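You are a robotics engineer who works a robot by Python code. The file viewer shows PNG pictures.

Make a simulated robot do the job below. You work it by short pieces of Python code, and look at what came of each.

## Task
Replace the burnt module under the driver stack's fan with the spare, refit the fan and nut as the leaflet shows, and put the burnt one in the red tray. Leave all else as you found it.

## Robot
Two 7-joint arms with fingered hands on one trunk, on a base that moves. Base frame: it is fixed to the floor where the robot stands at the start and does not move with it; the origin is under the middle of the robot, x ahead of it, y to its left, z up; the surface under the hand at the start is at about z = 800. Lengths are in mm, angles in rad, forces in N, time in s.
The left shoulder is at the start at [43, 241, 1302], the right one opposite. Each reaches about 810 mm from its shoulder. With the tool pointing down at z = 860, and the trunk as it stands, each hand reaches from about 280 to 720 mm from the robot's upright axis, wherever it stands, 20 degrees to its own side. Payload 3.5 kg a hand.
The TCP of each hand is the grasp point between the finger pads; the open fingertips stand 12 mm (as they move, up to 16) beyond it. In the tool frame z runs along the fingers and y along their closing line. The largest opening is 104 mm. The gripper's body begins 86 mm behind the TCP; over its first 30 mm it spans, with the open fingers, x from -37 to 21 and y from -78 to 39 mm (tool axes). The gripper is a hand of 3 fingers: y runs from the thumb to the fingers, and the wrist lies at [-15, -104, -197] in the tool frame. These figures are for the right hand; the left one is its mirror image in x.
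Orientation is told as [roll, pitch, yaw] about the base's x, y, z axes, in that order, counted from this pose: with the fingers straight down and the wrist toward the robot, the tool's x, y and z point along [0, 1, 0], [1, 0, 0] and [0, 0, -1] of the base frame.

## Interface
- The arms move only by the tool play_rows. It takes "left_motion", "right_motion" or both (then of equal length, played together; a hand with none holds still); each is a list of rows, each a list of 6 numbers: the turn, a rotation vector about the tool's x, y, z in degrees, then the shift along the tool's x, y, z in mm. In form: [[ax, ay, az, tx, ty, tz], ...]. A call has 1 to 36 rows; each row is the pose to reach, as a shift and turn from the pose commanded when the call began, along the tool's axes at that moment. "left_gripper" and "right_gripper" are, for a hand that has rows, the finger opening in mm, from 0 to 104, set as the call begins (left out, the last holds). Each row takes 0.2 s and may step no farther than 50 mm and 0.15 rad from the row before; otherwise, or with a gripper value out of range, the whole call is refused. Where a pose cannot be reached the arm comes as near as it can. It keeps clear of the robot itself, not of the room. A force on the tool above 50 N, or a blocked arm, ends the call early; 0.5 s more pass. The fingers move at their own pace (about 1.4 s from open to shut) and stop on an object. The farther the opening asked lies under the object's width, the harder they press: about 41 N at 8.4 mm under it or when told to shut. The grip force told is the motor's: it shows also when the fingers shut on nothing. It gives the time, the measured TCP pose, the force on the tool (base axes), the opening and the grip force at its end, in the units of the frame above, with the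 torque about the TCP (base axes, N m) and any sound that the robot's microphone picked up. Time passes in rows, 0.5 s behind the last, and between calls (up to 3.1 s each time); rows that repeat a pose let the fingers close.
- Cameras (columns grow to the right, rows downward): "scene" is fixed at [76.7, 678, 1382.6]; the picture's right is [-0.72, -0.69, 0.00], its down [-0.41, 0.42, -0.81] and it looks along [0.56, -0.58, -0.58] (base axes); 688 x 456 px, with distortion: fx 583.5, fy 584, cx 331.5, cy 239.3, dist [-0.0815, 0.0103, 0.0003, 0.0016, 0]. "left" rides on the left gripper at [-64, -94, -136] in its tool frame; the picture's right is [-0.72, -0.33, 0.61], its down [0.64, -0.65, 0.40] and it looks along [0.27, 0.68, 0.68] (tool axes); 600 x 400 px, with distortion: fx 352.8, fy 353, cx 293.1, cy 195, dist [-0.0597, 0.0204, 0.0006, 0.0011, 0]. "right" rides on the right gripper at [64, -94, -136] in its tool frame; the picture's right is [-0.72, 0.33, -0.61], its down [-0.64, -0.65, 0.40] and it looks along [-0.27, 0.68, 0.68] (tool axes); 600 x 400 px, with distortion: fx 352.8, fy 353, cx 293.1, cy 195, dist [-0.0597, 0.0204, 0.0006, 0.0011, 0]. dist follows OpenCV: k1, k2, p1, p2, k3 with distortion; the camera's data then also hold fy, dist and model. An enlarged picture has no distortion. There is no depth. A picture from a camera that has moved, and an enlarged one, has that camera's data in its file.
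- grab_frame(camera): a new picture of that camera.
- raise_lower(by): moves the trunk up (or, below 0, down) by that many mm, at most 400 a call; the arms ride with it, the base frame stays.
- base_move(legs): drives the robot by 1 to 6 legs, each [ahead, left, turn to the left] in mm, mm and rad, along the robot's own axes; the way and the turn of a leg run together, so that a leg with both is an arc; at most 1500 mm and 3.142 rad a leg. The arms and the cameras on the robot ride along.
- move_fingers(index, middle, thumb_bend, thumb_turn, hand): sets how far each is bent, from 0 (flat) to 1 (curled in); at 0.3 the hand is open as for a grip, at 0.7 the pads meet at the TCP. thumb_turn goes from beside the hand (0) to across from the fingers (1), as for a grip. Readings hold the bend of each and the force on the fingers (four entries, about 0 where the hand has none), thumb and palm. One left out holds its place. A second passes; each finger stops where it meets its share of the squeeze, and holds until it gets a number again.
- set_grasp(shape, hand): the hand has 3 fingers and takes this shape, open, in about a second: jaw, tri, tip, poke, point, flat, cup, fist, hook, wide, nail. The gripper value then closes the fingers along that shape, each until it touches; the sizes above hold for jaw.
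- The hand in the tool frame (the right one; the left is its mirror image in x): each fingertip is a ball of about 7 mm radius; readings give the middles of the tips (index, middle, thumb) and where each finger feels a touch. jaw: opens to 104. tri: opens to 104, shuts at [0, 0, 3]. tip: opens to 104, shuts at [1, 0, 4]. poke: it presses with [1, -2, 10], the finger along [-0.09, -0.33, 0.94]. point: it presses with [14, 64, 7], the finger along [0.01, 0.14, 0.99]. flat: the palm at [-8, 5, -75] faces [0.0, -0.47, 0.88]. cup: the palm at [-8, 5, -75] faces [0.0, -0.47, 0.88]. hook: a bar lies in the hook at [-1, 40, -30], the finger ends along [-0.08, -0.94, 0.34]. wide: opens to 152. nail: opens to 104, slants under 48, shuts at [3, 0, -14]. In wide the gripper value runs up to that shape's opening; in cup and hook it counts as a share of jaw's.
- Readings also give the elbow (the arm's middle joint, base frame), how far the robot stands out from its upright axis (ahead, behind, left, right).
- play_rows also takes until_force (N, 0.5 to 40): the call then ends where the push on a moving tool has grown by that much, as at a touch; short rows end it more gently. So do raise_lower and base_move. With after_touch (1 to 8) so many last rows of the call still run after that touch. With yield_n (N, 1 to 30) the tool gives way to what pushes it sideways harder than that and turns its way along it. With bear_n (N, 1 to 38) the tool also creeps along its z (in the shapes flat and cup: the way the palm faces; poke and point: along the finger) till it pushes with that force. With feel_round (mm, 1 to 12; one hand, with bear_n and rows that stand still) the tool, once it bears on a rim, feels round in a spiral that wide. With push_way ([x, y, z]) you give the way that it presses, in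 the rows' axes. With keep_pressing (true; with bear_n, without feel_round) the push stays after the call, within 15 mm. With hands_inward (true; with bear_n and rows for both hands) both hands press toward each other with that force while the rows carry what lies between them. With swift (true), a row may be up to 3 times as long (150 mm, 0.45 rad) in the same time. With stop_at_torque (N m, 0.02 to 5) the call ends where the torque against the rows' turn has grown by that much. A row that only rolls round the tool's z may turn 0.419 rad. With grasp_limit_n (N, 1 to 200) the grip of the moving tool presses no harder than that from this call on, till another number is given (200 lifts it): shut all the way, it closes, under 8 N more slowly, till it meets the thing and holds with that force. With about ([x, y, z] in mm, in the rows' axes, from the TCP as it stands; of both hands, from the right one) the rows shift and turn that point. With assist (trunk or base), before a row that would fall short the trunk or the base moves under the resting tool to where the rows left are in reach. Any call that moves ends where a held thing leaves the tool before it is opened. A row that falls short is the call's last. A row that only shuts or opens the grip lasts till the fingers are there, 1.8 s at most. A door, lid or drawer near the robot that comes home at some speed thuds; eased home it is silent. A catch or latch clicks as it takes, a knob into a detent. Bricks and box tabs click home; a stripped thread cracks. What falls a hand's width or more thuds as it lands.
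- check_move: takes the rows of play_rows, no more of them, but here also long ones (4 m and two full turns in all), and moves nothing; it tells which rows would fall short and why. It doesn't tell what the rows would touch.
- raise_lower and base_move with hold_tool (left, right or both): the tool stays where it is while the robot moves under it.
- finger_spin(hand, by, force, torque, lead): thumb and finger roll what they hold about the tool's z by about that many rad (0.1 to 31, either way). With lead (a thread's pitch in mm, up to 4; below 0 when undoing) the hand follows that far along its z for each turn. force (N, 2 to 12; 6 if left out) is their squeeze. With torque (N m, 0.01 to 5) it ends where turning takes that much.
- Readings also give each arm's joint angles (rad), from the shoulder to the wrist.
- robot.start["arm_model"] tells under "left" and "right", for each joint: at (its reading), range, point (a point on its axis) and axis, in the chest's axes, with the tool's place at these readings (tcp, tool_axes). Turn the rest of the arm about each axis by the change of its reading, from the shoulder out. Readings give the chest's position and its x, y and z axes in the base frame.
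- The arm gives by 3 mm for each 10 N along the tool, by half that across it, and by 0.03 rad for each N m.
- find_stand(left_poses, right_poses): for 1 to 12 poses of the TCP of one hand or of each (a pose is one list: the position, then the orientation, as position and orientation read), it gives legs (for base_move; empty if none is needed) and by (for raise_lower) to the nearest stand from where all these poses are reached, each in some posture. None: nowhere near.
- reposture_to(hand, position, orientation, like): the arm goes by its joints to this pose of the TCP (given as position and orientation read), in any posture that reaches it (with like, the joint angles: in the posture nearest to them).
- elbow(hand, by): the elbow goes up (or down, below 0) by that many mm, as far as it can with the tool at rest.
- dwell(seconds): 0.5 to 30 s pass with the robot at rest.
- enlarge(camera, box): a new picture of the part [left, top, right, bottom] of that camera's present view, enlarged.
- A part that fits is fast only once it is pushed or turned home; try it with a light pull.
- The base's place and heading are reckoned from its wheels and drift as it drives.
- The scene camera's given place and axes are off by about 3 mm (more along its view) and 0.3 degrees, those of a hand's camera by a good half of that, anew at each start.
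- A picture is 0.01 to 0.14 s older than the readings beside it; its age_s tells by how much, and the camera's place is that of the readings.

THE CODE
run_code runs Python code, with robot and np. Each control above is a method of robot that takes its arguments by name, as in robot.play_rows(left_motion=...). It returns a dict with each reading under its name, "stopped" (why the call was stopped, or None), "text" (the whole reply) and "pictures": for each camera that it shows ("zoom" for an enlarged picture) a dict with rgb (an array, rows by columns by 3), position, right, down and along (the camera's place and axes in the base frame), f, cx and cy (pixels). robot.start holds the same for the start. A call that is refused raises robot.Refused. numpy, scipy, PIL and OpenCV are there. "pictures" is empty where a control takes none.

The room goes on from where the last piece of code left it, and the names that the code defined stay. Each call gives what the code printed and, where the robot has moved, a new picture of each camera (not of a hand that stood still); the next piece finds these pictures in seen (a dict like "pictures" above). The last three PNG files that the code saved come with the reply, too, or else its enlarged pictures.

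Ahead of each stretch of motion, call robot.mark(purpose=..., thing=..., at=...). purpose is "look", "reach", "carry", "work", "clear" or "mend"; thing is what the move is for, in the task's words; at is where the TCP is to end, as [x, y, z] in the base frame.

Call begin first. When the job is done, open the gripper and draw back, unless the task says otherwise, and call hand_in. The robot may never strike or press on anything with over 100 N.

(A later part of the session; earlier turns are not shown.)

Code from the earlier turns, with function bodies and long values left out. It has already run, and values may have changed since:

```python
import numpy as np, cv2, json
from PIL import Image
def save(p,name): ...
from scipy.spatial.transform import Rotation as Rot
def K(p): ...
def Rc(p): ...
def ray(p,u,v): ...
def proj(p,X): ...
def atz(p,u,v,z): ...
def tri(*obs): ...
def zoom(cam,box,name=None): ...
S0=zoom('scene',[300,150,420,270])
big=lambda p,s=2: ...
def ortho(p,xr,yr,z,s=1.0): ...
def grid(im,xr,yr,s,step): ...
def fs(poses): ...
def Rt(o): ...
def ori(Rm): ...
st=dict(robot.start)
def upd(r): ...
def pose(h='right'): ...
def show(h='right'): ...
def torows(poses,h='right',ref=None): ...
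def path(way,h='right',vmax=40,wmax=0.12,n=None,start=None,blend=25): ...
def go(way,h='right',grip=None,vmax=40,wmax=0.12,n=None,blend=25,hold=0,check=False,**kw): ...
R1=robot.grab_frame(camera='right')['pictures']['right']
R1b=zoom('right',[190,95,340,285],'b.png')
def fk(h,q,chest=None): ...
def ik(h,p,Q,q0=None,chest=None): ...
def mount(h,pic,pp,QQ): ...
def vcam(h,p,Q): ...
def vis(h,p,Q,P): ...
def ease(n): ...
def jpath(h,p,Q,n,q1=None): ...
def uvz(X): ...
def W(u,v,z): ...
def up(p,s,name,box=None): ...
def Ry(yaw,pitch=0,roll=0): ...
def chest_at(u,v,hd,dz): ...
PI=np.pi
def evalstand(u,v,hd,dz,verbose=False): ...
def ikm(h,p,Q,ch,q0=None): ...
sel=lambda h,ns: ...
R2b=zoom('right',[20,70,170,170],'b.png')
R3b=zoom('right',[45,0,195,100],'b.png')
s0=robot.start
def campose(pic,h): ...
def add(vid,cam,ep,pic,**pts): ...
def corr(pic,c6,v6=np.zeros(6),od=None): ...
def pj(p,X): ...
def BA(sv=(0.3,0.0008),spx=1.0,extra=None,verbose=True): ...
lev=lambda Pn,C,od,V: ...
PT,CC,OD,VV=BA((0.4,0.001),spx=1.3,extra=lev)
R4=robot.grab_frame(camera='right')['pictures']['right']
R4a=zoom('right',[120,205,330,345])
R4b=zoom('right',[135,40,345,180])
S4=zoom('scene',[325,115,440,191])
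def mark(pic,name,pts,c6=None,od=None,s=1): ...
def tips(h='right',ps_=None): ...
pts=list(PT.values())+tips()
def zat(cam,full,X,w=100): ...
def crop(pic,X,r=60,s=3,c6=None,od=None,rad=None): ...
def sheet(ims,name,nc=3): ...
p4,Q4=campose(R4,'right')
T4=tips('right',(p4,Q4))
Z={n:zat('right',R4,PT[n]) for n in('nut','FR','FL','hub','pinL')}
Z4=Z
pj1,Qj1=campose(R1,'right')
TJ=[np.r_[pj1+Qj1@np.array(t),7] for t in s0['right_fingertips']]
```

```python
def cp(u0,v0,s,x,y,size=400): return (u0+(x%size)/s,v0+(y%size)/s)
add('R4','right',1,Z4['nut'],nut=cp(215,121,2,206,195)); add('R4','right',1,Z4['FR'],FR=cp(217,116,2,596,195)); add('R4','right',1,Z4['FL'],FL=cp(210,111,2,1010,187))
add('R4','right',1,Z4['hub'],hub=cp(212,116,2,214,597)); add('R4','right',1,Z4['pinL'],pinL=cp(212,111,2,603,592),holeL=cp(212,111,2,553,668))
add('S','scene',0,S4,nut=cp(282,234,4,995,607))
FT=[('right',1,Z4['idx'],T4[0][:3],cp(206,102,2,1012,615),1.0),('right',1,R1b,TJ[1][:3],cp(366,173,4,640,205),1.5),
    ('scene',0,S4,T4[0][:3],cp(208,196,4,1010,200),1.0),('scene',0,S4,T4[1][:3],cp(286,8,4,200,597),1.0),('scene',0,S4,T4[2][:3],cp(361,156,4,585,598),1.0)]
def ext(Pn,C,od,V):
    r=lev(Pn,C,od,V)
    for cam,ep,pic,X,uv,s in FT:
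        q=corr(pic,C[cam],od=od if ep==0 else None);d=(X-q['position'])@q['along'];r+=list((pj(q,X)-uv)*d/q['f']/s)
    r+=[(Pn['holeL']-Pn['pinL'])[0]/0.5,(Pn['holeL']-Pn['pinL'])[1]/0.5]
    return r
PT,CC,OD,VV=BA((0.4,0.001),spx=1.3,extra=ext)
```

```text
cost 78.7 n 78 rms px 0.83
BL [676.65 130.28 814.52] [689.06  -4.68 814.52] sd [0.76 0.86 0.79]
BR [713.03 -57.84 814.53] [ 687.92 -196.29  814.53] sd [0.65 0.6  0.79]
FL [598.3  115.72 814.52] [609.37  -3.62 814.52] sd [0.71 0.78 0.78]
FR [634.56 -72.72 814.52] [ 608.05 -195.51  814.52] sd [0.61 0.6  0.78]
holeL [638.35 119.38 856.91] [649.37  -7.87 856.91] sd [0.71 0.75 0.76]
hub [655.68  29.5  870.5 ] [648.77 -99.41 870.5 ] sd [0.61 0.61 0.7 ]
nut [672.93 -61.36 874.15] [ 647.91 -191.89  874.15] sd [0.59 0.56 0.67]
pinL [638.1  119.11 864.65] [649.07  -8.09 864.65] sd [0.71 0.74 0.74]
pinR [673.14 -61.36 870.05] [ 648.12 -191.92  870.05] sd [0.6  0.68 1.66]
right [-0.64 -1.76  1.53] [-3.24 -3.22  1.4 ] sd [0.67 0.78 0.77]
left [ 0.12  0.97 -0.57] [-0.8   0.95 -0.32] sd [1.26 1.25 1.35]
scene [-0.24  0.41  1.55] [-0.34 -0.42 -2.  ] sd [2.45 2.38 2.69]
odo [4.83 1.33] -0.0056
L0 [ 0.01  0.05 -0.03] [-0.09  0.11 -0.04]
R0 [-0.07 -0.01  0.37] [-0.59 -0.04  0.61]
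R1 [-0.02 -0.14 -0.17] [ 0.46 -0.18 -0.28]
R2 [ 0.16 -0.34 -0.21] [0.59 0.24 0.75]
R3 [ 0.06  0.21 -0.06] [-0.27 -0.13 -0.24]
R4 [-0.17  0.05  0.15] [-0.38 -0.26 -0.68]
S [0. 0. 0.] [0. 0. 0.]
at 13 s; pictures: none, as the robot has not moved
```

```python
def meas(h='right'):
    pic=robot.grab_frame(camera=h)['pictures'][h];a,A=campose(pic,h);b,B=pose(h)
    return (a+b)/2,Rot.from_matrix([A,B]).mean().as_matrix()
def go(way,h='right',grip=None,vmax=40,wmax=0.12,n=None,blend=25,hold=0,check=False,**kw):
    ref=meas(h);ps=path(way,h,vmax,wmax,n,start=ref,blend=blend); ps+= [ps[-1]]*hold
    rows=torows(ps,h,ref)
    if check: 
        r=robot.check_move(**{h+'_motion':rows}); print(len(rows),r['text']); return r
    a={h+'_motion':rows}
    if grip is not None: a[h+'_gripper']=grip
    return upd(robot.play_rows(**a,**kw))
robot.mark(purpose='reach',thing='nut',at=[672.9,-61.4,872])
r=go([([672.9,-61.4,872],[0,0,1.245])],vmax=9); show(); print(meas()[0])
robot.mark(purpose='work',thing='nut',at=[672.9,-61.4,873])
r=upd(robot.finger_spin(hand='right',by=-6.28,force=8,lead=-1.0)); print(r['text'])
```

```text
t 14.0 stopped None
  right position [673.7, -63.5, 871.8]
  right orientation [-0.004, 0.002, 1.247]
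  right force [0.1, 0.6, -0.1]
  right moment [0.01, -0.02, 0.02]
  right grip_width 42.2
  right grasp_force 0.1
  right finger forces [0.1, 0.0, 0.1, 0.0, 0.0, 0.0]
  right fingertips [[0.7, 29.4, 4.3], [-8.5, -2.3, -47.7], [0.3, -30.0, 2.9]]
  right joint angles [0.661, 0.675, -0.637, 1.918, 1.096, -1.281, -0.347]
  right elbow [468.2, -361.1, 1001.7]
[673.03 -63.07 871.72]
clock: 50.6
left_position: [372.2, 628.8, 901.0]
left_orientation: [-0.004, -0.45, 1.048]
left_force: [0.0, 0.4, 0.0]
left_mean force: [-0.14, 0.08, 0.03]
left_moment: [-0.02, 0.01, -0.02]
left_grip_width: 103.9
left_grasp_force: 0.1
left_shape: jaw
left_bend: [0.3, 0.3, 0.3, 0.97]
left_finger forces: [0.1, 0.0, 0.0, 0.1, 0.0, 0.0]
left_fingertips: [[-5.8, 58.1, 2.5], [10.6, 59.5, 3.5], [-0.1, -58.8, 2.5]]
left_joint angles: [-0.426, 0.098, 0.929, 2.354, 0.197, -0.96, 0.361]
left_elbow: [82.3, 297.4, 941.2]
right_position: [674.7, -62.4, 873.0]
right_orientation: [-0.007, 0.003, 1.235]
right_force: [0.2, 0.2, -0.1]
right_mean force: [-0.07, -0.07, -0.33]
right_moment: [0.0, -0.01, -0.01]
right_grip_width: 28.8
right_grasp_force: 0.1
right_shape: tip
right_bend: [0.58, 0.94, 0.58, 1.0]
right_finger forces: [0.1, 0.0, 0.1, 0.1, 0.0, 0.1]
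right_fingertips: [[0.0, 22.0, 3.9], [-8.9, -3.6, -47.3], [0.0, -21.6, 2.5]]
right_joint angles: [1.072, 0.895, -1.213, 1.923, 1.255, -0.925, -0.164]
right_elbow: [505.2, -401.4, 1088.7]
trunk travel left (down, up): [-297.0, 457.0]
robot x, y, heading: [198.2, 16.7, 0.145]
stands out: [498.0, 240.0, 643.0, 531.0]
chest position: [243.6, 23.9, 1202.8]
chest axes: [[0.9812, 0.1431, -0.1296], [-0.1443, 0.9895, 0.0], [0.1282, 0.0187, 0.9916]]
fingers rolled: -6.283
strokes: 4
at 51 s; pictures: scene, right
```

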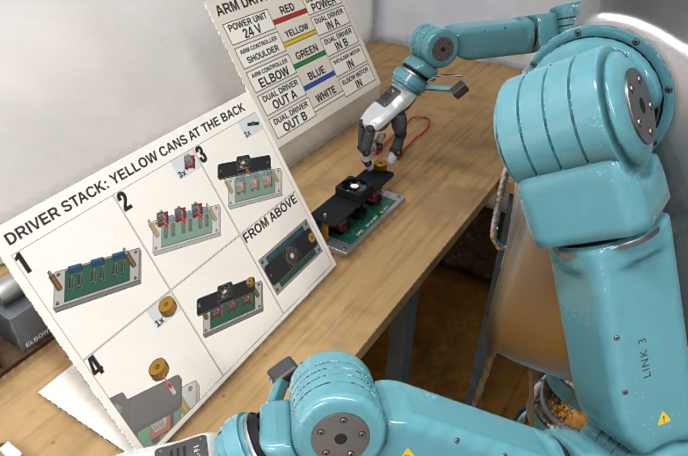

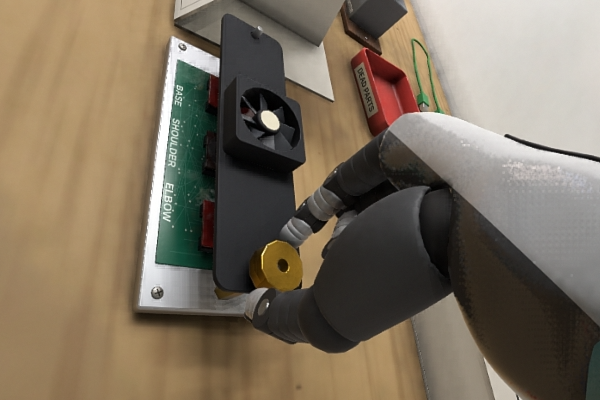

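```python
S5=zoom('scene',[325,115,440,191]); R5=robot.grab_frame(camera='right')['pictures']['right']
Z5=zat('right',R5,PT['nut'])
sheet([crop(S4,PT['nut']-[0,0,5],70,4,CC['scene'],OD),crop(S5,PT['nut']-[0,0,5],70,4,CC['scene'],OD)],'a.png',2)
mark(Z5,'b.png',[PT['nut'],PT['nut']+[0,0,1],PT['nut']+[0,0,2]],CC['right'],s=2)
print(meas()[0],ori(meas()[1]).round(4).tolist())
```

```text
[674.37 -62.37 873.16] [-0.0081, 0.0035, 1.2346]
at 51 s; pictures: a.png, b.png
```

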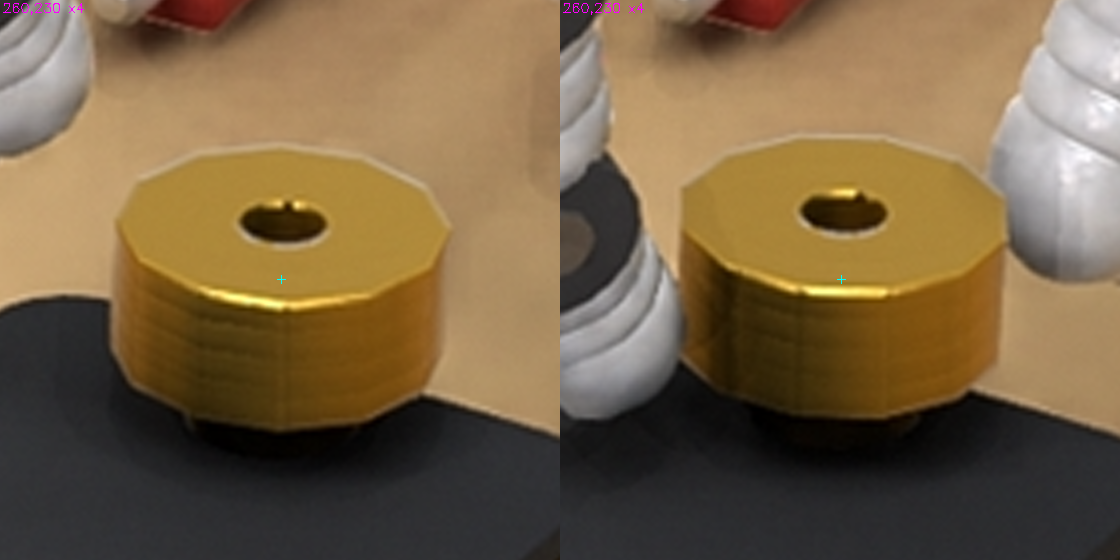

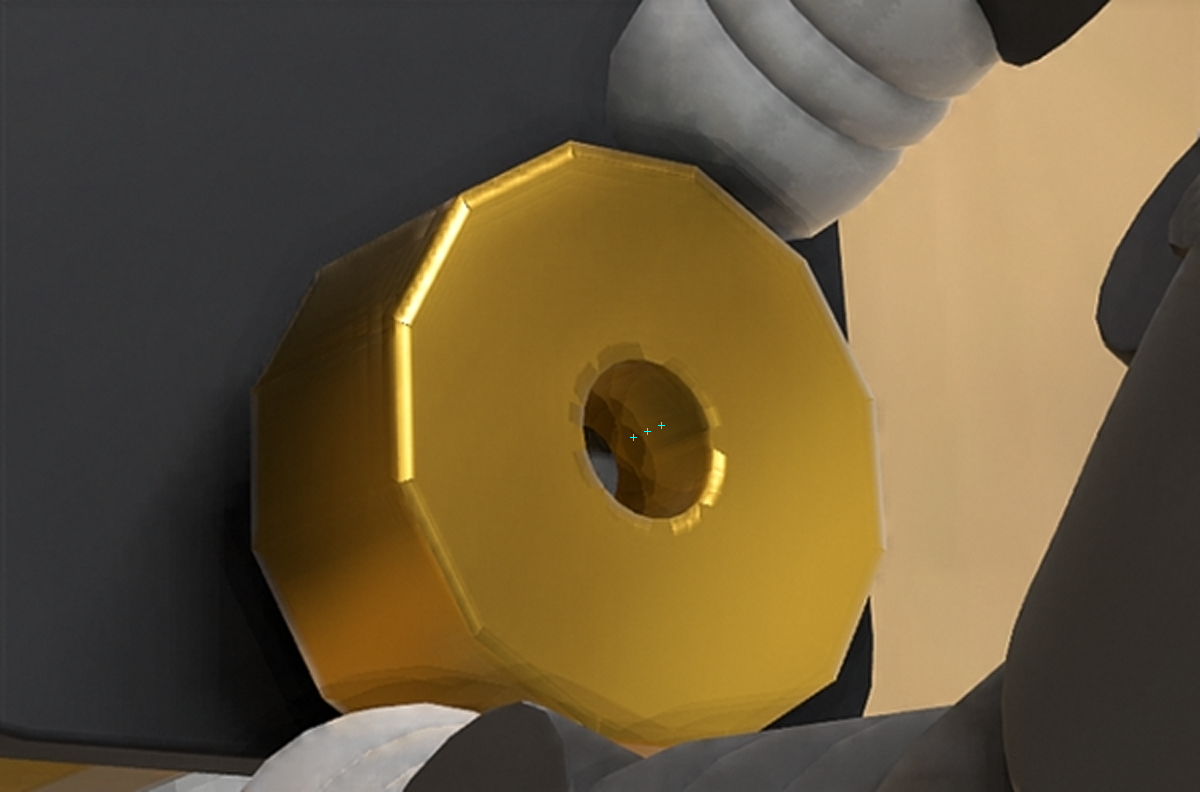

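```python
r=go([([672.9,-61.4,873.2],[0,0,1.235])],n=2); print(meas()[0])
r=upd(robot.finger_spin(hand='right',by=-31,force=8,lead=-1.0)); print(r['text'][r['text'].find('right_position'):])
```

```text
[672.25 -61.8  873.06]
right_position: [671.4, -64.5, 878.3]
right_orientation: [-0.006, -0.003, -2.434]
right_force: [0.5, -0.1, -0.6]
right_mean force: [0.23, 0.27, 0.08]
right_moment: [-0.03, 0.02, -0.04]
right_grip_width: 30.6
right_grasp_force: 0.0
right_shape: tip
right_bend: [0.58, 0.94, 0.58, 1.0]
right_finger forces: [0.0, 0.1, 0.0, 0.0, 0.0, 0.1]
right_fingertips: [[0.0, 22.0, 3.9], [-8.3, -5.7, -48.7], [0.1, -23.2, 3.0]]
right_joint angles: [1.445, 0.251, -1.581, 1.182, 1.628, -2.005, -2.721]
right_elbow: [592.4, -219.0, 1124.0]
trunk travel left (down, up): [-299.0, 455.0]
robot x, y, heading: [198.3, 16.7, 0.145]
stands out: [603.0, 240.0, 643.0, 353.0]
chest position: [244.1, 24.7, 1203.7]
chest axes: [[0.9813, 0.1431, -0.1285], [-0.1443, 0.9895, 0.0], [0.1271, 0.0185, 0.9917]]
fingers rolled: -15.184
strokes: 6
at 116 s; pictures: scene, right
```

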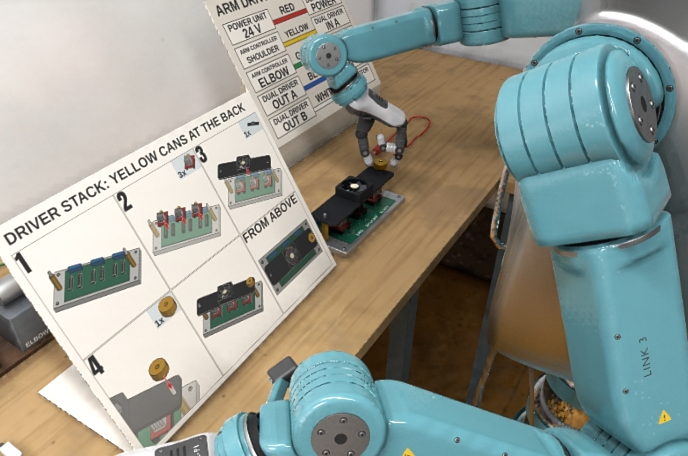

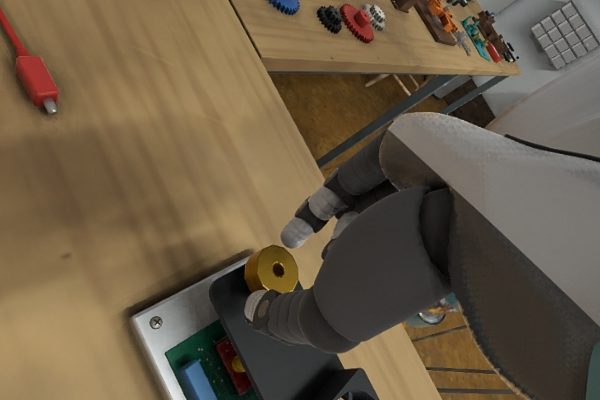

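```python
print(r['stopped']); print({k:v for k,v in r.items() if not k.startswith(('left_','right_')) and k not in('text','pictures')}); print(r['text'][:300])
S6=zoom('scene',[325,115,440,191]); R6=robot.grab_frame(camera='right')['pictures']['right']
Z6=zat('right',R6,PT['nut']); R6a=zoom('right',[120,220,390,400],'c.png')
sheet([crop(S4,PT['nut']-[0,0,5],70,4,CC['scene'],OD),crop(S6,PT['nut']-[0,0,5],70,4,CC['scene'],OD)],'a.png',2)
mark(Z6,'b.png',[PT['nut']+[0,0,k] for k in range(0,7)],CC['right'],s=2)
print(meas()[0],ori(meas()[1]).round(4).tolist())
print(uvz(fk('right',st['right_joint angles'])[2][5]))
```

```text
None
{'stopped': None, 'clock': 115.7, 'trunk travel left (down, up)': [-299.0, 455.0], 'robot x, y, heading': [198.3, 16.7, 0.145], 'stands out': [603.0, 240.0, 643.0, 353.0], 'chest position': [244.1, 24.7, 1203.7], 'chest axes': [[0.9813, 0.1431, -0.1285], [-0.1443, 0.9895, 0.0], [0.1271, 0.0185, 0.9917]], 'fingers rolled': -15.184, 'strokes': 6}
clock: 115.7
left_position: [372.2, 628.8, 901.0]
left_orientation: [-0.004, -0.45, 1.048]
left_force: [0.1, -0.6, -0.2]
left_mean force: [0.09, 0.12, 0.11]
left_moment: [0.02, -0.01, -0.02]
left_grip_width: 103.9
left_grasp_force: 0.0
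left_shape: jaw
left_bend: [0.3, 0.3, 0.3, 0.97]
left_finger for
[671.3  -64.   878.42] [-0.0071, -0.0026, -2.4345]
[ 731.23 -130.51 1075.41]
at 116 s; pictures: c.png, a.png, b.png
```

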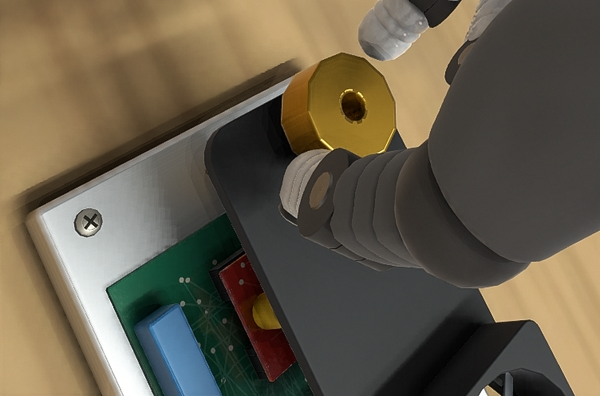

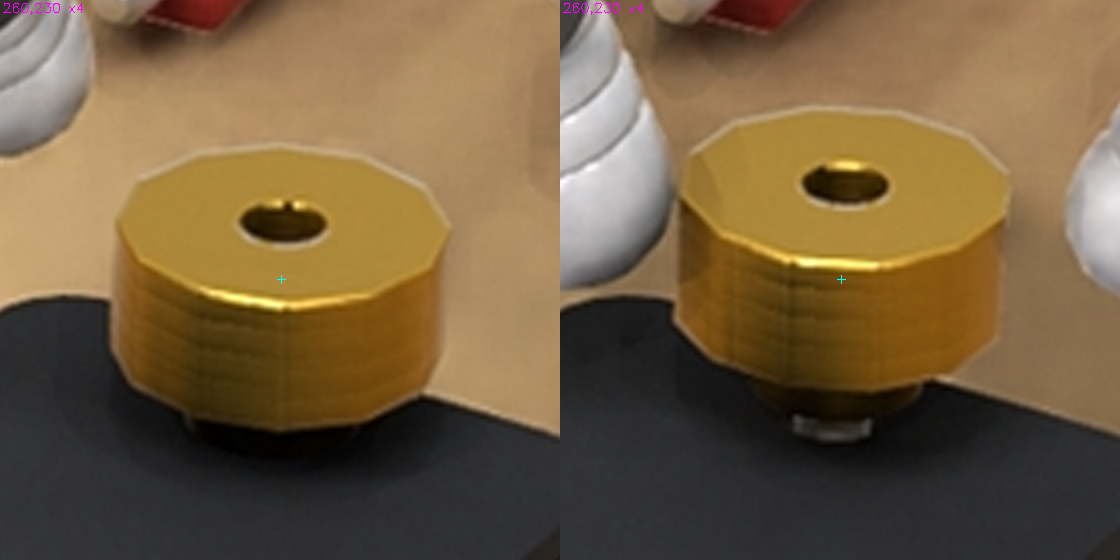

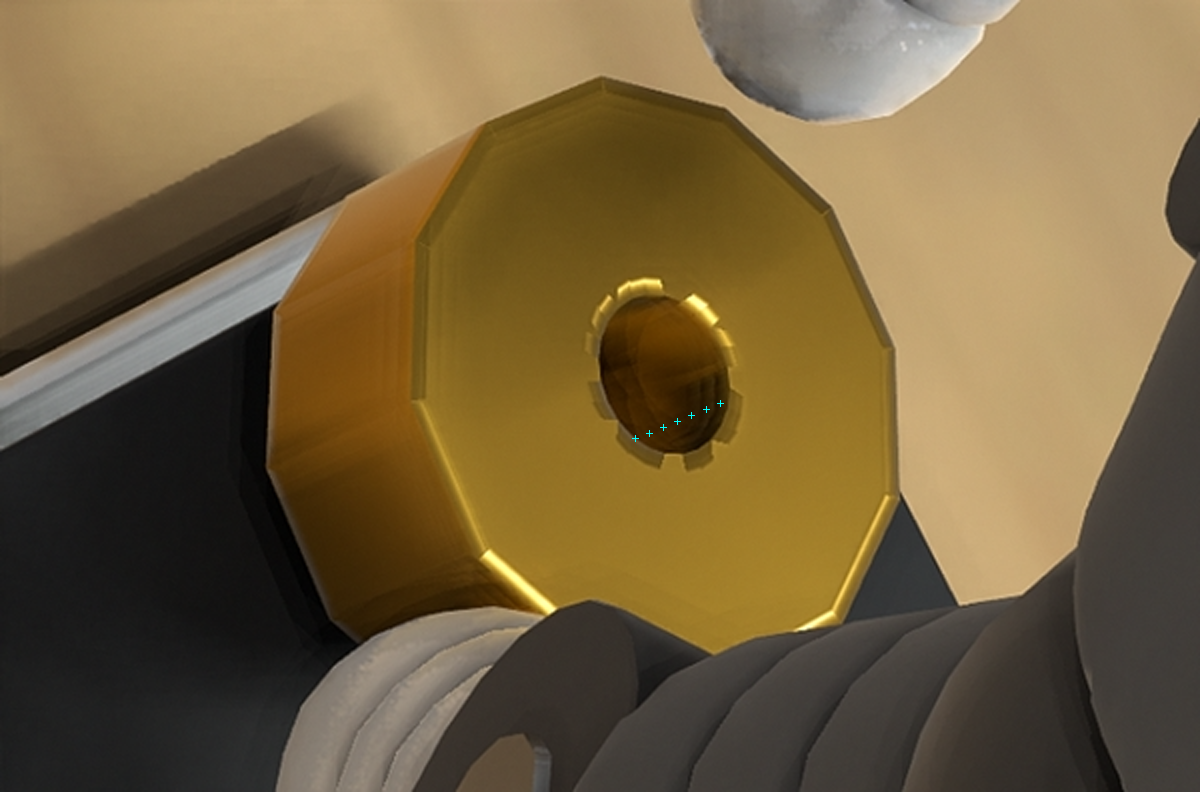

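```python
add('R5','right',1,Z5,nut1=(324.2,218.8)); add('S','scene',0,S5,nut1=(260+(844-560)/4,230+212/4))
add('R6','right',1,Z6,nut2=(330.75,186.3)); add('S','scene',0,S6,nut2=(260+(846-560)/4,230+184/4))
Z6b=zat('right',R6,PT['BR']); sheet([crop(Z6b,PT['BR'],100,2,CC['right'])],'a.png',1)
add('R6','right',1,R6a,BR=(91,220.5))
PT['nut1']=PT['nut']+[0,0,1];PT['nut2']=PT['nut']+[0,0,3.5]
ext0=ext
def ext(Pn,C,od,V): return ext0(Pn,C,od,V)+list((Pn['nut1']-Pn['nut'])[:2]/0.1)+list((Pn['nut2']-Pn['nut'])[:2]/0.15)
PT,CC,OD,VV=BA((0.4,0.001),spx=1.3,extra=ext)
def rollrows(d,n,dz=0): return [[0,0,float(np.degrees(d*s)),0,0,float(dz*s)] for s in ease(n)]
for d in (3.3,3.6,3.9): print(d,robot.check_move(right_motion=rollrows(d,14))['text'])
```

```text
cost 84.0 n 86 rms px 0.81
BL [676.72 129.33 814.56] [688.94  -5.63 814.56] sd [0.58 0.7  0.7 ]
BR [713.05 -58.79 814.58] [ 687.75 -197.22  814.58] sd [0.32 0.31 0.7 ]
FL [598.36 114.79 814.56] [609.25  -4.55 814.56] sd [0.55 0.61 0.7 ]
FR [634.61 -73.66 814.55] [ 607.92 -196.45  814.55] sd [0.36 0.34 0.7 ]
holeL [638.45 118.52 856.85] [649.3   -8.73 856.85] sd [0.53 0.6  0.7 ]
hub [655.8   28.63 870.39] [ 648.72 -100.29  870.39] sd [0.38 0.4  0.65]
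nut [673.12 -62.28 873.97] [ 647.91 -192.82  873.97] sd [0.3  0.26 0.62]
nut1 [673.13 -62.28 874.8 ] [ 647.92 -192.82  874.8 ] sd [0.31 0.27 0.67]
nut2 [673.16 -62.31 876.91] [ 647.94 -192.86  876.91] sd [0.32 0.27 0.64]
pinL [638.2  118.24 864.6 ] [649.    -8.96 864.6 ] sd [0.53 0.57 0.69]
pinR [673.29 -62.26 869.89] [ 648.08 -192.84  869.89] sd [0.33 0.48 1.64]
right [-0.56 -0.9   1.12] [-2.78 -3.65  1.8 ] sd [0.55 0.53 0.69]
left [ 0.33  0.99 -0.71] [-0.73  1.37 -0.21] sd [1.24 1.25 1.34]
scene [-0.24 -0.02  2.26] [-0.86  0.14 -2.59] sd [2.44 2.36 2.65]
odo [5.32 0.81] -0.0054
L0 [ 0.02  0.05 -0.04] [-0.08  0.15 -0.02]
R0 [ 0.05 -0.01  0.46] [-0.66  0.33  0.69]
R1 [-0.1  -0.28 -0.16] [ 0.84 -0.37 -0.25]
R2 [ 0.21 -0.24 -0.19] [0.44 0.26 0.68]
R3 [ 0.08  0.3  -0.04] [-0.35 -0.17 -0.25]
R4 [-0.17  0.12  0.13] [-0.45 -0.25 -0.68]
R5 [-0.15 -0.11  0.02] [ 0.13 -0.16  0.04]
R6 [ 0.04  0.22 -0.16] [-0.32 -0.05 -0.01]
S [0. 0. 0.] [0. 0. 0.]
3.3 every row is in reach
right fingertips at the last pose, as now bent (base frame): [[691.0, -52.0, 875.0], [673.0, -74.0, 928.0], [652.0, -76.0, 876.0]]
3.6 every row is in reach
right fingertips at the last pose, as now bent (base frame): [[693.0, -58.0, 875.0], [670.0, -74.0, 928.0], [650.0, -69.0, 876.0]]
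3.9 every row is in reach
right fingertips at the last pose, as now bent (base frame): [[694.0, -65.0, 875.0], [667.0, -73.0, 928.0], [649.0, -63.0, 876.0]]
at 116 s; pictures: scene, a.png
```

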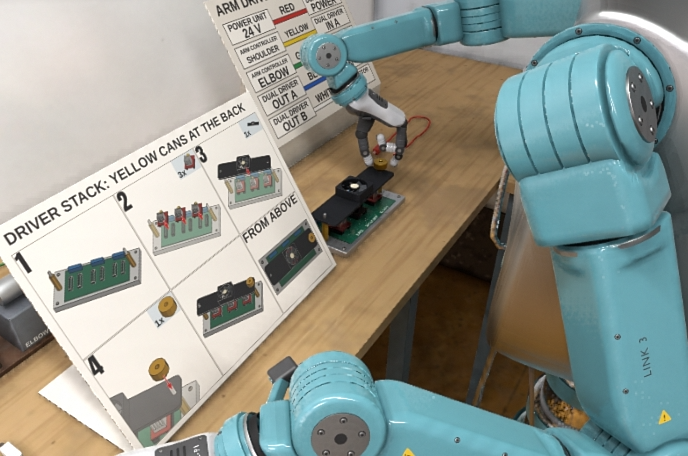

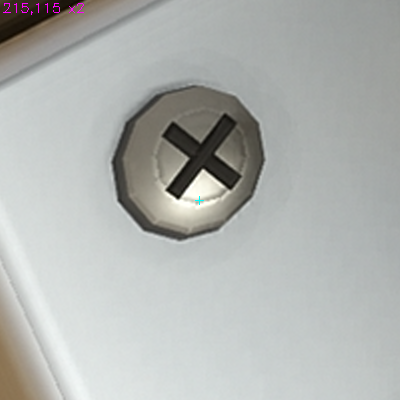

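```python
NUT=np.array([673.1,-62.3])
robot.mark(purpose='work',thing='nut',at=[673.1,-62.3,875.3])
try:
    r=upd(robot.play_rows(right_motion=rollrows(3.4,12,2.8),right_gripper=37))
except robot.Refused as e:
    print('refused',e)
show();print(meas()[0],ori(meas()[1]))
```

```text
t 118.6 stopped None
  right position [671.6, -63.3, 875.9]
  right orientation [0.011, 0.002, 0.452]
  right force [0.1, -0.2, -0.6]
  right moment [-0.03, -0.01, -0.02]
  right grip_width 36.8
  right grasp_force 0.1
  right finger forces [0.0, 0.0, 0.1, 0.0, 0.0, 0.1]
  right fingertips [[-0.2, 25.9, 4.0], [-8.8, -4.2, -47.6], [0.3, -26.5, 3.1]]
  right joint angles [0.944, 0.829, -1.162, 2.15, 0.562, -1.267, 0.935]
  right elbow [496.4, -387.7, 1057.5]
[672.04 -62.91 876.12] [0.01 0.   0.45]
at 119 s; pictures: scene, right
```

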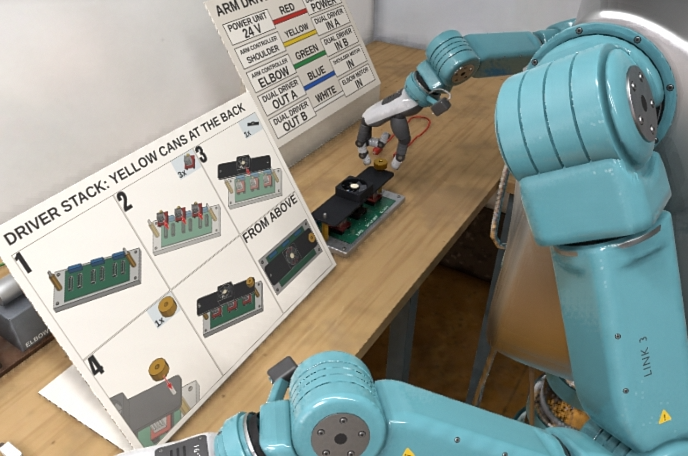

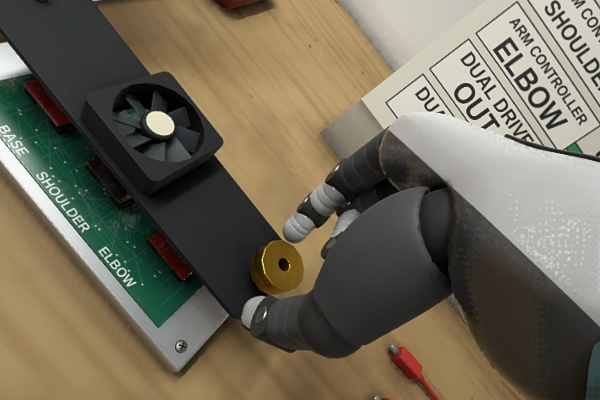

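```python
R7=robot.grab_frame(camera='right')['pictures']['right']
Z7={n:zat('right',R7,PT[n]) for n in('nut2','FR','hub')}
r=upd(robot.finger_spin(hand='right',by=-31,force=8,lead=-1.0)); print(r['stopped'],r['text'][r['text'].find('right_position'):])
S7=zoom('scene',[325,115,440,191])
sheet([crop(Z7[n],PT[n],100,2,CC['right']) for n in Z7],'a.png')
sheet([crop(S4,PT['nut']-[0,0,2],70,4,CC['scene'],OD),crop(S7,PT['nut']-[0,0,2],70,4,CC['scene'],OD)],'b.png',2)
```

```text
it has come off its thread and is still held right_position: [674.2, -64.2, 882.7]
right_orientation: [-0.011, -0.005, -2.508]
right_force: [-0.5, -0.1, 1.2]
right_moment: [0.02, 0.0, 0.03]
right_grip_width: 21.0
right_grasp_force: 8.1
right_shape: tip
right_bend: [0.63, 1.0, 0.62, 1.0]
right_finger forces: [7.1, 0.0, 0.0, 0.0, 7.0, 0.0]
right_fingertips: [[1.3, 16.3, 4.0], [-9.5, -2.6, -59.4], [0.2, -18.6, 2.3]]
right_touch: [[-0.5, 11.5, 4.2], -, [1.2, -13.3, 2.6]]
right_joint angles: [1.477, 0.251, -1.627, 1.147, 1.703, -1.97, -2.684]
right_elbow: [589.1, -216.4, 1135.2]
trunk travel left (down, up): [-299.0, 455.0]
robot x, y, heading: [198.3, 16.7, 0.145]
stands out: [606.0, 240.0, 643.0, 354.0]
chest position: [245.1, 25.3, 1205.5]
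chest axes: [[0.9815, 0.1431, -0.1275], [-0.1443, 0.9895, 0.0], [0.1261, 0.0184, 0.9918]]
fingers rolled: -6.458
strokes: 3
stopped: it has come off its thread and is still held
at 142 s; pictures: scene, right, a.png, b.png
```

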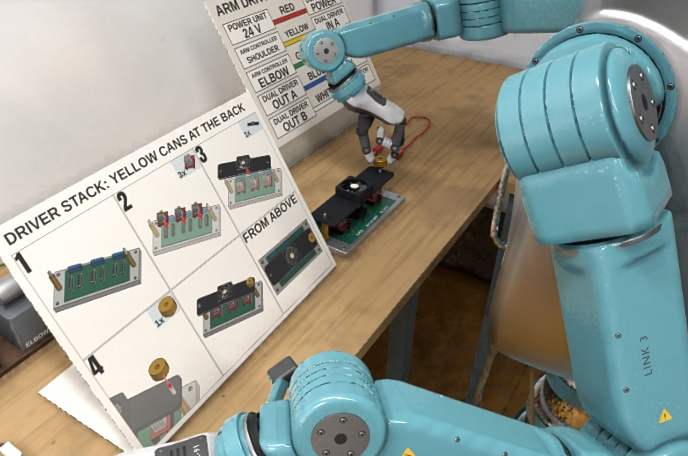

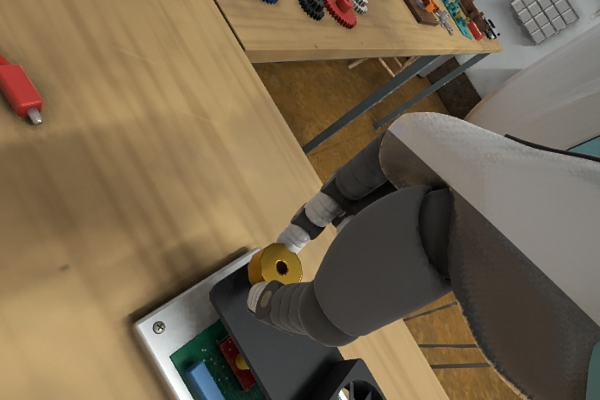

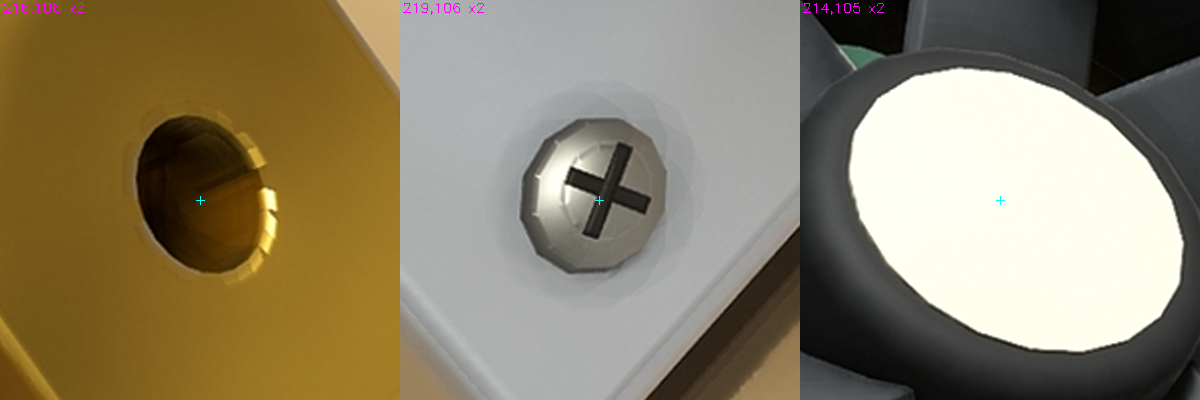

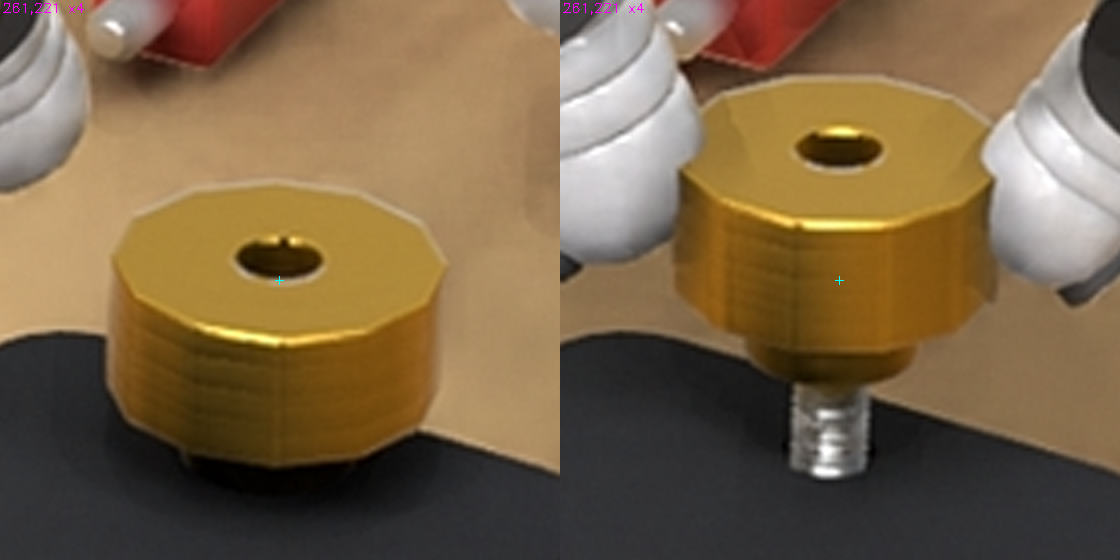

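```python
add('R7','right',1,Z7['nut2'],nut2=cp(216,106,2,200,193)); add('R7','right',1,Z7['FR'],FR=cp(219,106,2,608,191)); add('R7','right',1,Z7['hub'],hub=cp(214,105,2,1017,210))
R8=robot.grab_frame(camera='right')['pictures']['right']; Z8=zat('right',R8,PT['nut']+[0,0,9.8]); nutheld=meas()
save(Z8,'a.png')
print('chest',uvz(st['chest position']),'shoulders',uvz(fk('left',st['left_joint angles'])[2][1]),uvz(fk('right',st['right_joint angles'])[2][1]))
q=None
for y in (0.9,0.6,0.3,0,-0.5,-1.0,-1.5,-2.0,-2.3,-2.6):
    q,e,m=ikm('left',np.r_[NUT,874],Ry(y),None,q);pts=fk('left',q)[2];print(y,round(e,1),round(m,2),q,uvz(pts[3]).round(),uvz(pts[5]).round())
for u,v,y in ((545,40,-0.6),(545,60,-0.3),(545,-250,-0.9),(560,-260,-1.2)):
    q,e,m=ikm('left',W(u,v,815),Ry(y),None);pts=fk('left',q)[2];print('L',u,v,y,round(e,1),round(m,2),q,uvz(pts[3]).round(),uvz(pts[5]).round())
    q,e,m=ikm('right',W(u,v,815),Ry(1.2),None);pts=fk('right',q)[2];print('R',u,v,round(e,1),round(m,2),q,uvz(pts[3]).round(),uvz(pts[5]).round())
for y in (0,-PI/2):
  for P_ in (W(540,-100,815),W(648,-100,870)):
    q,e,m=ikm('left',P_,Ry(y),None);pts=fk('left',q)[2];print('Lfan',y,round(e,1),round(m,2),q,uvz(pts[3]).round(),uvz(pts[5]).round())
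```

```text
chest [ 245.31  -23.16 1205.5 ] shoulders [ 277.67  215.97 1202.95] [ 252.58 -264.36 1202.95]
0.9 33.7 0.0 [ 1.31 -0.4  -1.57  1.04  0.72 -1.86  2.32] [ 517.   59. 1103.] [ 562. -216. 1079.]
0.6 14.8 0.0 [ 1.28 -0.4  -1.57  1.07  0.6  -1.81  2.07] [ 514.   59. 1096.] [ 550. -218. 1074.]
0.3 0.0 0.04 [ 1.31 -0.37 -1.62  1.15  0.59 -1.71  1.86] [ 521.   68. 1099.] [ 544. -209. 1071.]
0 0.0 0.16 [ 1.28 -0.24 -1.58  1.32  0.51 -1.6   1.62] [ 533.  102. 1086.] [ 543. -178. 1071.]
-0.5 0.0 0.32 [ 1.29 -0.08 -1.57  1.48  0.57 -1.29  1.2 ] [ 549.  150. 1085.] [ 563. -130. 1071.]
-1.0 0.0 0.42 [ 1.37  0.02 -1.62  1.46  0.88 -0.94  0.66] [ 562.  178. 1105.] [ 604.  -97. 1071.]
-1.5 0.0 0.4 [ 1.48 -0.   -1.72  1.26  1.53 -0.73 -0.22] [ 569.  172. 1132.] [ 656.  -88. 1071.]
-2.0 0.0 0.25 [ 1.44 -0.15 -1.63  0.87  1.96 -1.04 -1.11] [ 557.  127. 1125.] [ 705. -104. 1071.]
-2.3 0.1 0.01 [ 1.42 -0.39 -1.57  0.38  2.03 -1.34 -1.59] [ 528.   61. 1130.] [ 729. -125. 1071.]
-2.6 19.7 0.0 [ 1.43 -0.4  -1.57  0.4   2.01 -1.45 -1.82] [ 527.   59. 1133.] [ 724. -132. 1077.]
L 545 40 -0.6 0.0 0.21 [ 0.13  0.42 -0.71  2.31  0.14 -1.39  0.33] [307. 322. 921.] [ 467.  111. 1012.]
R 545 40 0.0 0.56 [ 0.55  0.16 -1.02  1.89  0.54 -1.3  -0.1 ] [ 388. -296.  933.] [ 521.  -63. 1012.]
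L 545 60 -0.3 0.0 0.17 [ 0.09  0.41 -0.74  2.34 -0.08 -1.49  0.6 ] [294. 318. 918.] [ 450.  105. 1012.]
R 545 60 0.0 0.53 [ 0.6   0.13 -1.09  1.84  0.53 -1.28 -0.04] [ 401. -285.  940.] [ 521.  -43. 1012.]
L 545 -250 -0.9 0.0 0.22 [ 1.   -0.18 -1.55  1.45  0.4  -1.17  0.85] [ 496.  121. 1015.] [ 492. -159. 1012.]
R 545 -250 0.0 0.42 [ 0.11  0.72 -0.23  2.09  1.14 -1.31 -0.75] [ 265. -459.  971.] [ 521. -353. 1012.]
L 560 -260 -1.2 0.0 0.22 [ 1.08 -0.18 -1.55  1.33  0.68 -0.95  0.45] [ 511.  121. 1035.] [ 536. -157. 1012.]
R 560 -260 0.0 0.48 [ 0.15  0.69 -0.21  2.03  1.16 -1.35 -0.79] [ 275. -453.  967.] [ 536. -363. 1012.]
Lfan 0 0.0 0.28 [ 0.26 -0.12 -1.07  1.88 -0.52 -1.72  0.96] [327. 153. 911.] [ 436.  -85. 1012.]
Lfan 0 0.0 0.32 [ 1.2   0.07 -1.52  1.71  0.43 -1.69  1.6 ] [ 544.  195. 1060.] [ 544.  -85. 1067.]
Lfan -1.5707963267948966 0.0 0.58 [ 0.56  0.18 -0.93  1.84  0.76 -1.35 -0.45] [421. 238. 937.] [ 555.    4. 1012.]
Lfan -1.5707963267948966 0.0 0.54 [ 0.9   0.14 -0.9   1.52  1.04 -1.34 -0.55] [502. 223. 999.] [ 663.    4. 1067.]
at 142 s; pictures: a.png
```

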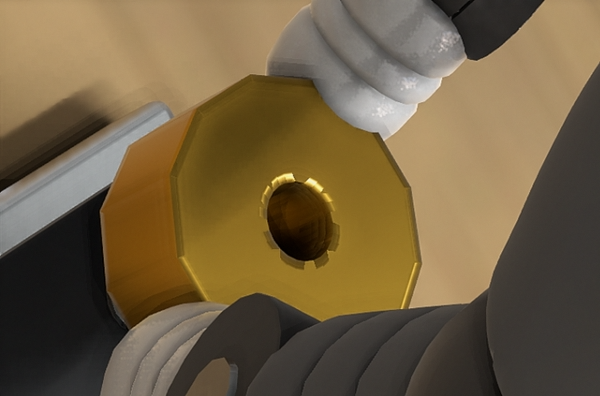

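```python
PT,CC,OD,VV=BA((0.4,0.001),spx=1.3,extra=ext,verbose=False)
for n in('nut','pinL','hub','holeL'):print(n,PT[n])
p,Q=meas();o=ori(Q)
ND=W(560,-255,0)[:2]
robot.mark(purpose='carry',thing='nut',at=[ND[0],ND[1],816])
way=[(p+[0,0,22],[0,0,o[2]]),(np.r_[ND*0.75+p[:2]*0.25,895],[0,0,2.2]),(np.r_[ND,824],[0,0,1.77])]
ps=path(way,vmax=22,wmax=0.14,start=(p,Q),blend=14);print(len(ps))
for a,b in ps:print(uvz(a),ori(b))
rows=torows(ps,'right',(p,Q));print(robot.check_move(right_motion=rows)['text'])
```

```text
nut [673.21 -62.39 873.84]
pinL [638.36 118.15 864.56]
hub [655.9   28.31 870.5 ]
holeL [638.61 118.43 856.8 ]
21
[ 648.13 -193.93  884.25] [-0.01 -0.01 -2.51]
[ 648.13 -193.93  890.5 ] [-0.01 -0.   -2.51]
[ 647.46 -194.39  900.74] [-0.   -0.   -2.52]
[ 643.6  -197.06  903.47] [-0.   -0.   -2.62]
[ 638.65 -200.49  902.79] [-0.   -0.   -2.73]
[ 632.94 -204.45  902.  ] [-0.   -0.   -2.87]
[ 627.2  -208.43  901.21] [-0.   -0.   -3.01]
[ 621.46 -212.41  900.42] [-0.   -0.    3.14]
[ 615.72 -216.39  899.63] [-0. -0.  3.]
[ 609.98 -220.36  898.84] [-0.   -0.    2.87]
[ 604.24 -224.34  898.05] [-0.   -0.    2.73]
[ 598.5  -228.32  897.26] [-0.   -0.    2.59]
[ 592.76 -232.3   896.47] [-0.   -0.    2.46]
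[ 587.01 -236.28  895.69] [-0.   -0.    2.32]
[ 581.02 -240.43  890.55] [-0.   -0.    2.18]
[ 574.71 -244.81  871.39] [-0.   -0.    2.06]
[ 569.39 -248.49  854.25] [-0.   -0.    1.95]
[ 565.26 -251.36  840.94] [-0.   -0.    1.87]
[ 562.32 -253.4   831.46] [-0.   -0.    1.82]
[ 560.56 -254.61  825.82] [-0.   -0.    1.78]
[ 560. -255.  824.] [0.   0.   1.77]
every row is in reach
right fingertips at the last pose, as now bent (base frame): [[595.0, -126.0, 821.0], [609.0, -141.0, 884.0], [603.0, -160.0, 822.0]]
at 142 s; pictures: scene
```

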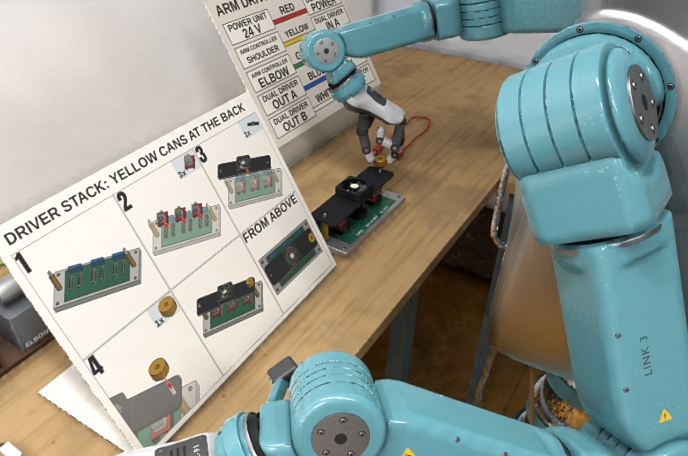

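```python
r=upd(robot.play_rows(right_motion=rows)); show()
if r['stopped'] is None and st['right_grip_width']>18:
    p,Q=meas()
    r=upd(robot.play_rows(right_motion=[[0,0,0,0,0,z] for z in np.arange(1.5,13,1.5)],until_force=2)); show()
S8=zoom('scene',[380,170,495,246],'a.png')
```

```text
t 146.5 stopped None
  right position [598.9, -140.9, 825.8]
  right orientation [0.001, -0.001, 1.768]
  right force [0.1, -0.1, -0.6]
  right moment [0.01, 0.03, 0.04]
  right grip_width 17.4
  right grasp_force 41.3
  right finger forces [35.8, 0.1, 0.0, 0.0, 35.7, 0.0]
  right fingertips [[0.3, 18.1, 4.0], [-8.9, -3.1, -58.4], [-0.8, -13.6, 2.7]]
  right joint angles [1.309, 1.11, -1.705, 1.915, 1.841, -0.777, -1.098]
  right elbow [480.7, -446.1, 1136.3]
at 147 s; pictures: scene, right, a.png
```

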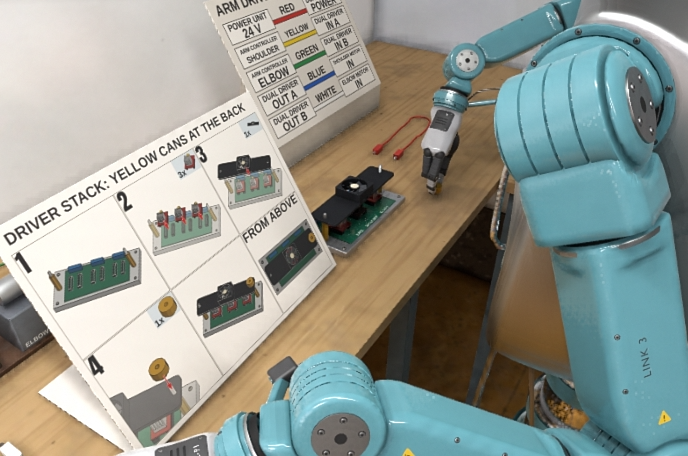

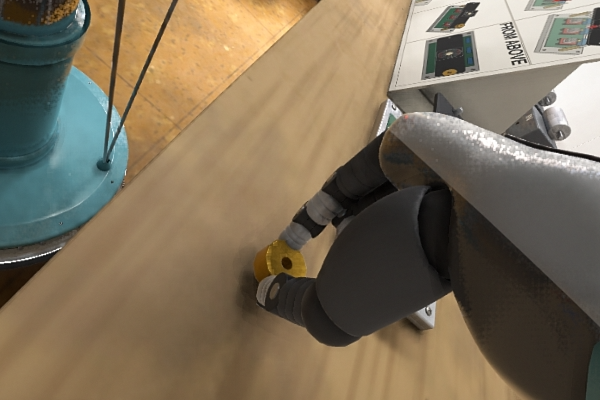

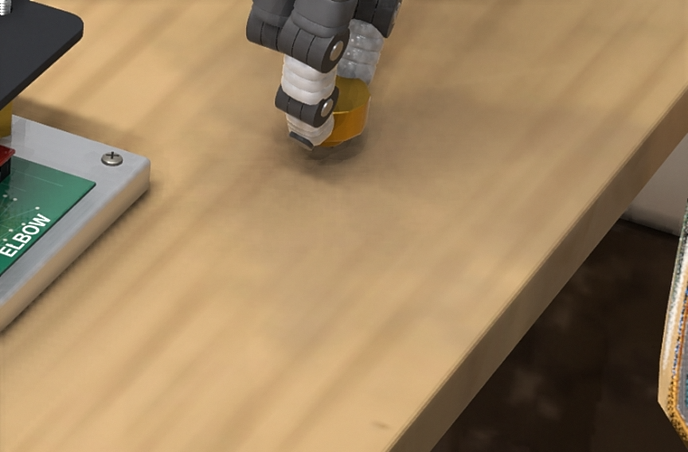

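```python
R9=robot.grab_frame(camera='right')['pictures']['right'];p,Q=meas();Z9=zat('right',R9,p)
def nutring(c,Qn=np.eye(3),ph=0):
    return [c+Qn@np.array([r*np.cos(a+ph),r*np.sin(a+ph),z]) for r,z in((12.9,0),(12.9,-12)) for a in np.arange(12)*PI/6]+[c]
mark(Z9,'a.png',nutring(p+Q@[0,2,-1.1]),CC['right'],s=2)
sheet([crop(S8,p,70,6,CC['scene'],OD)],'b.png',1)
```

```text
at 147 s; pictures: a.png, b.png
```

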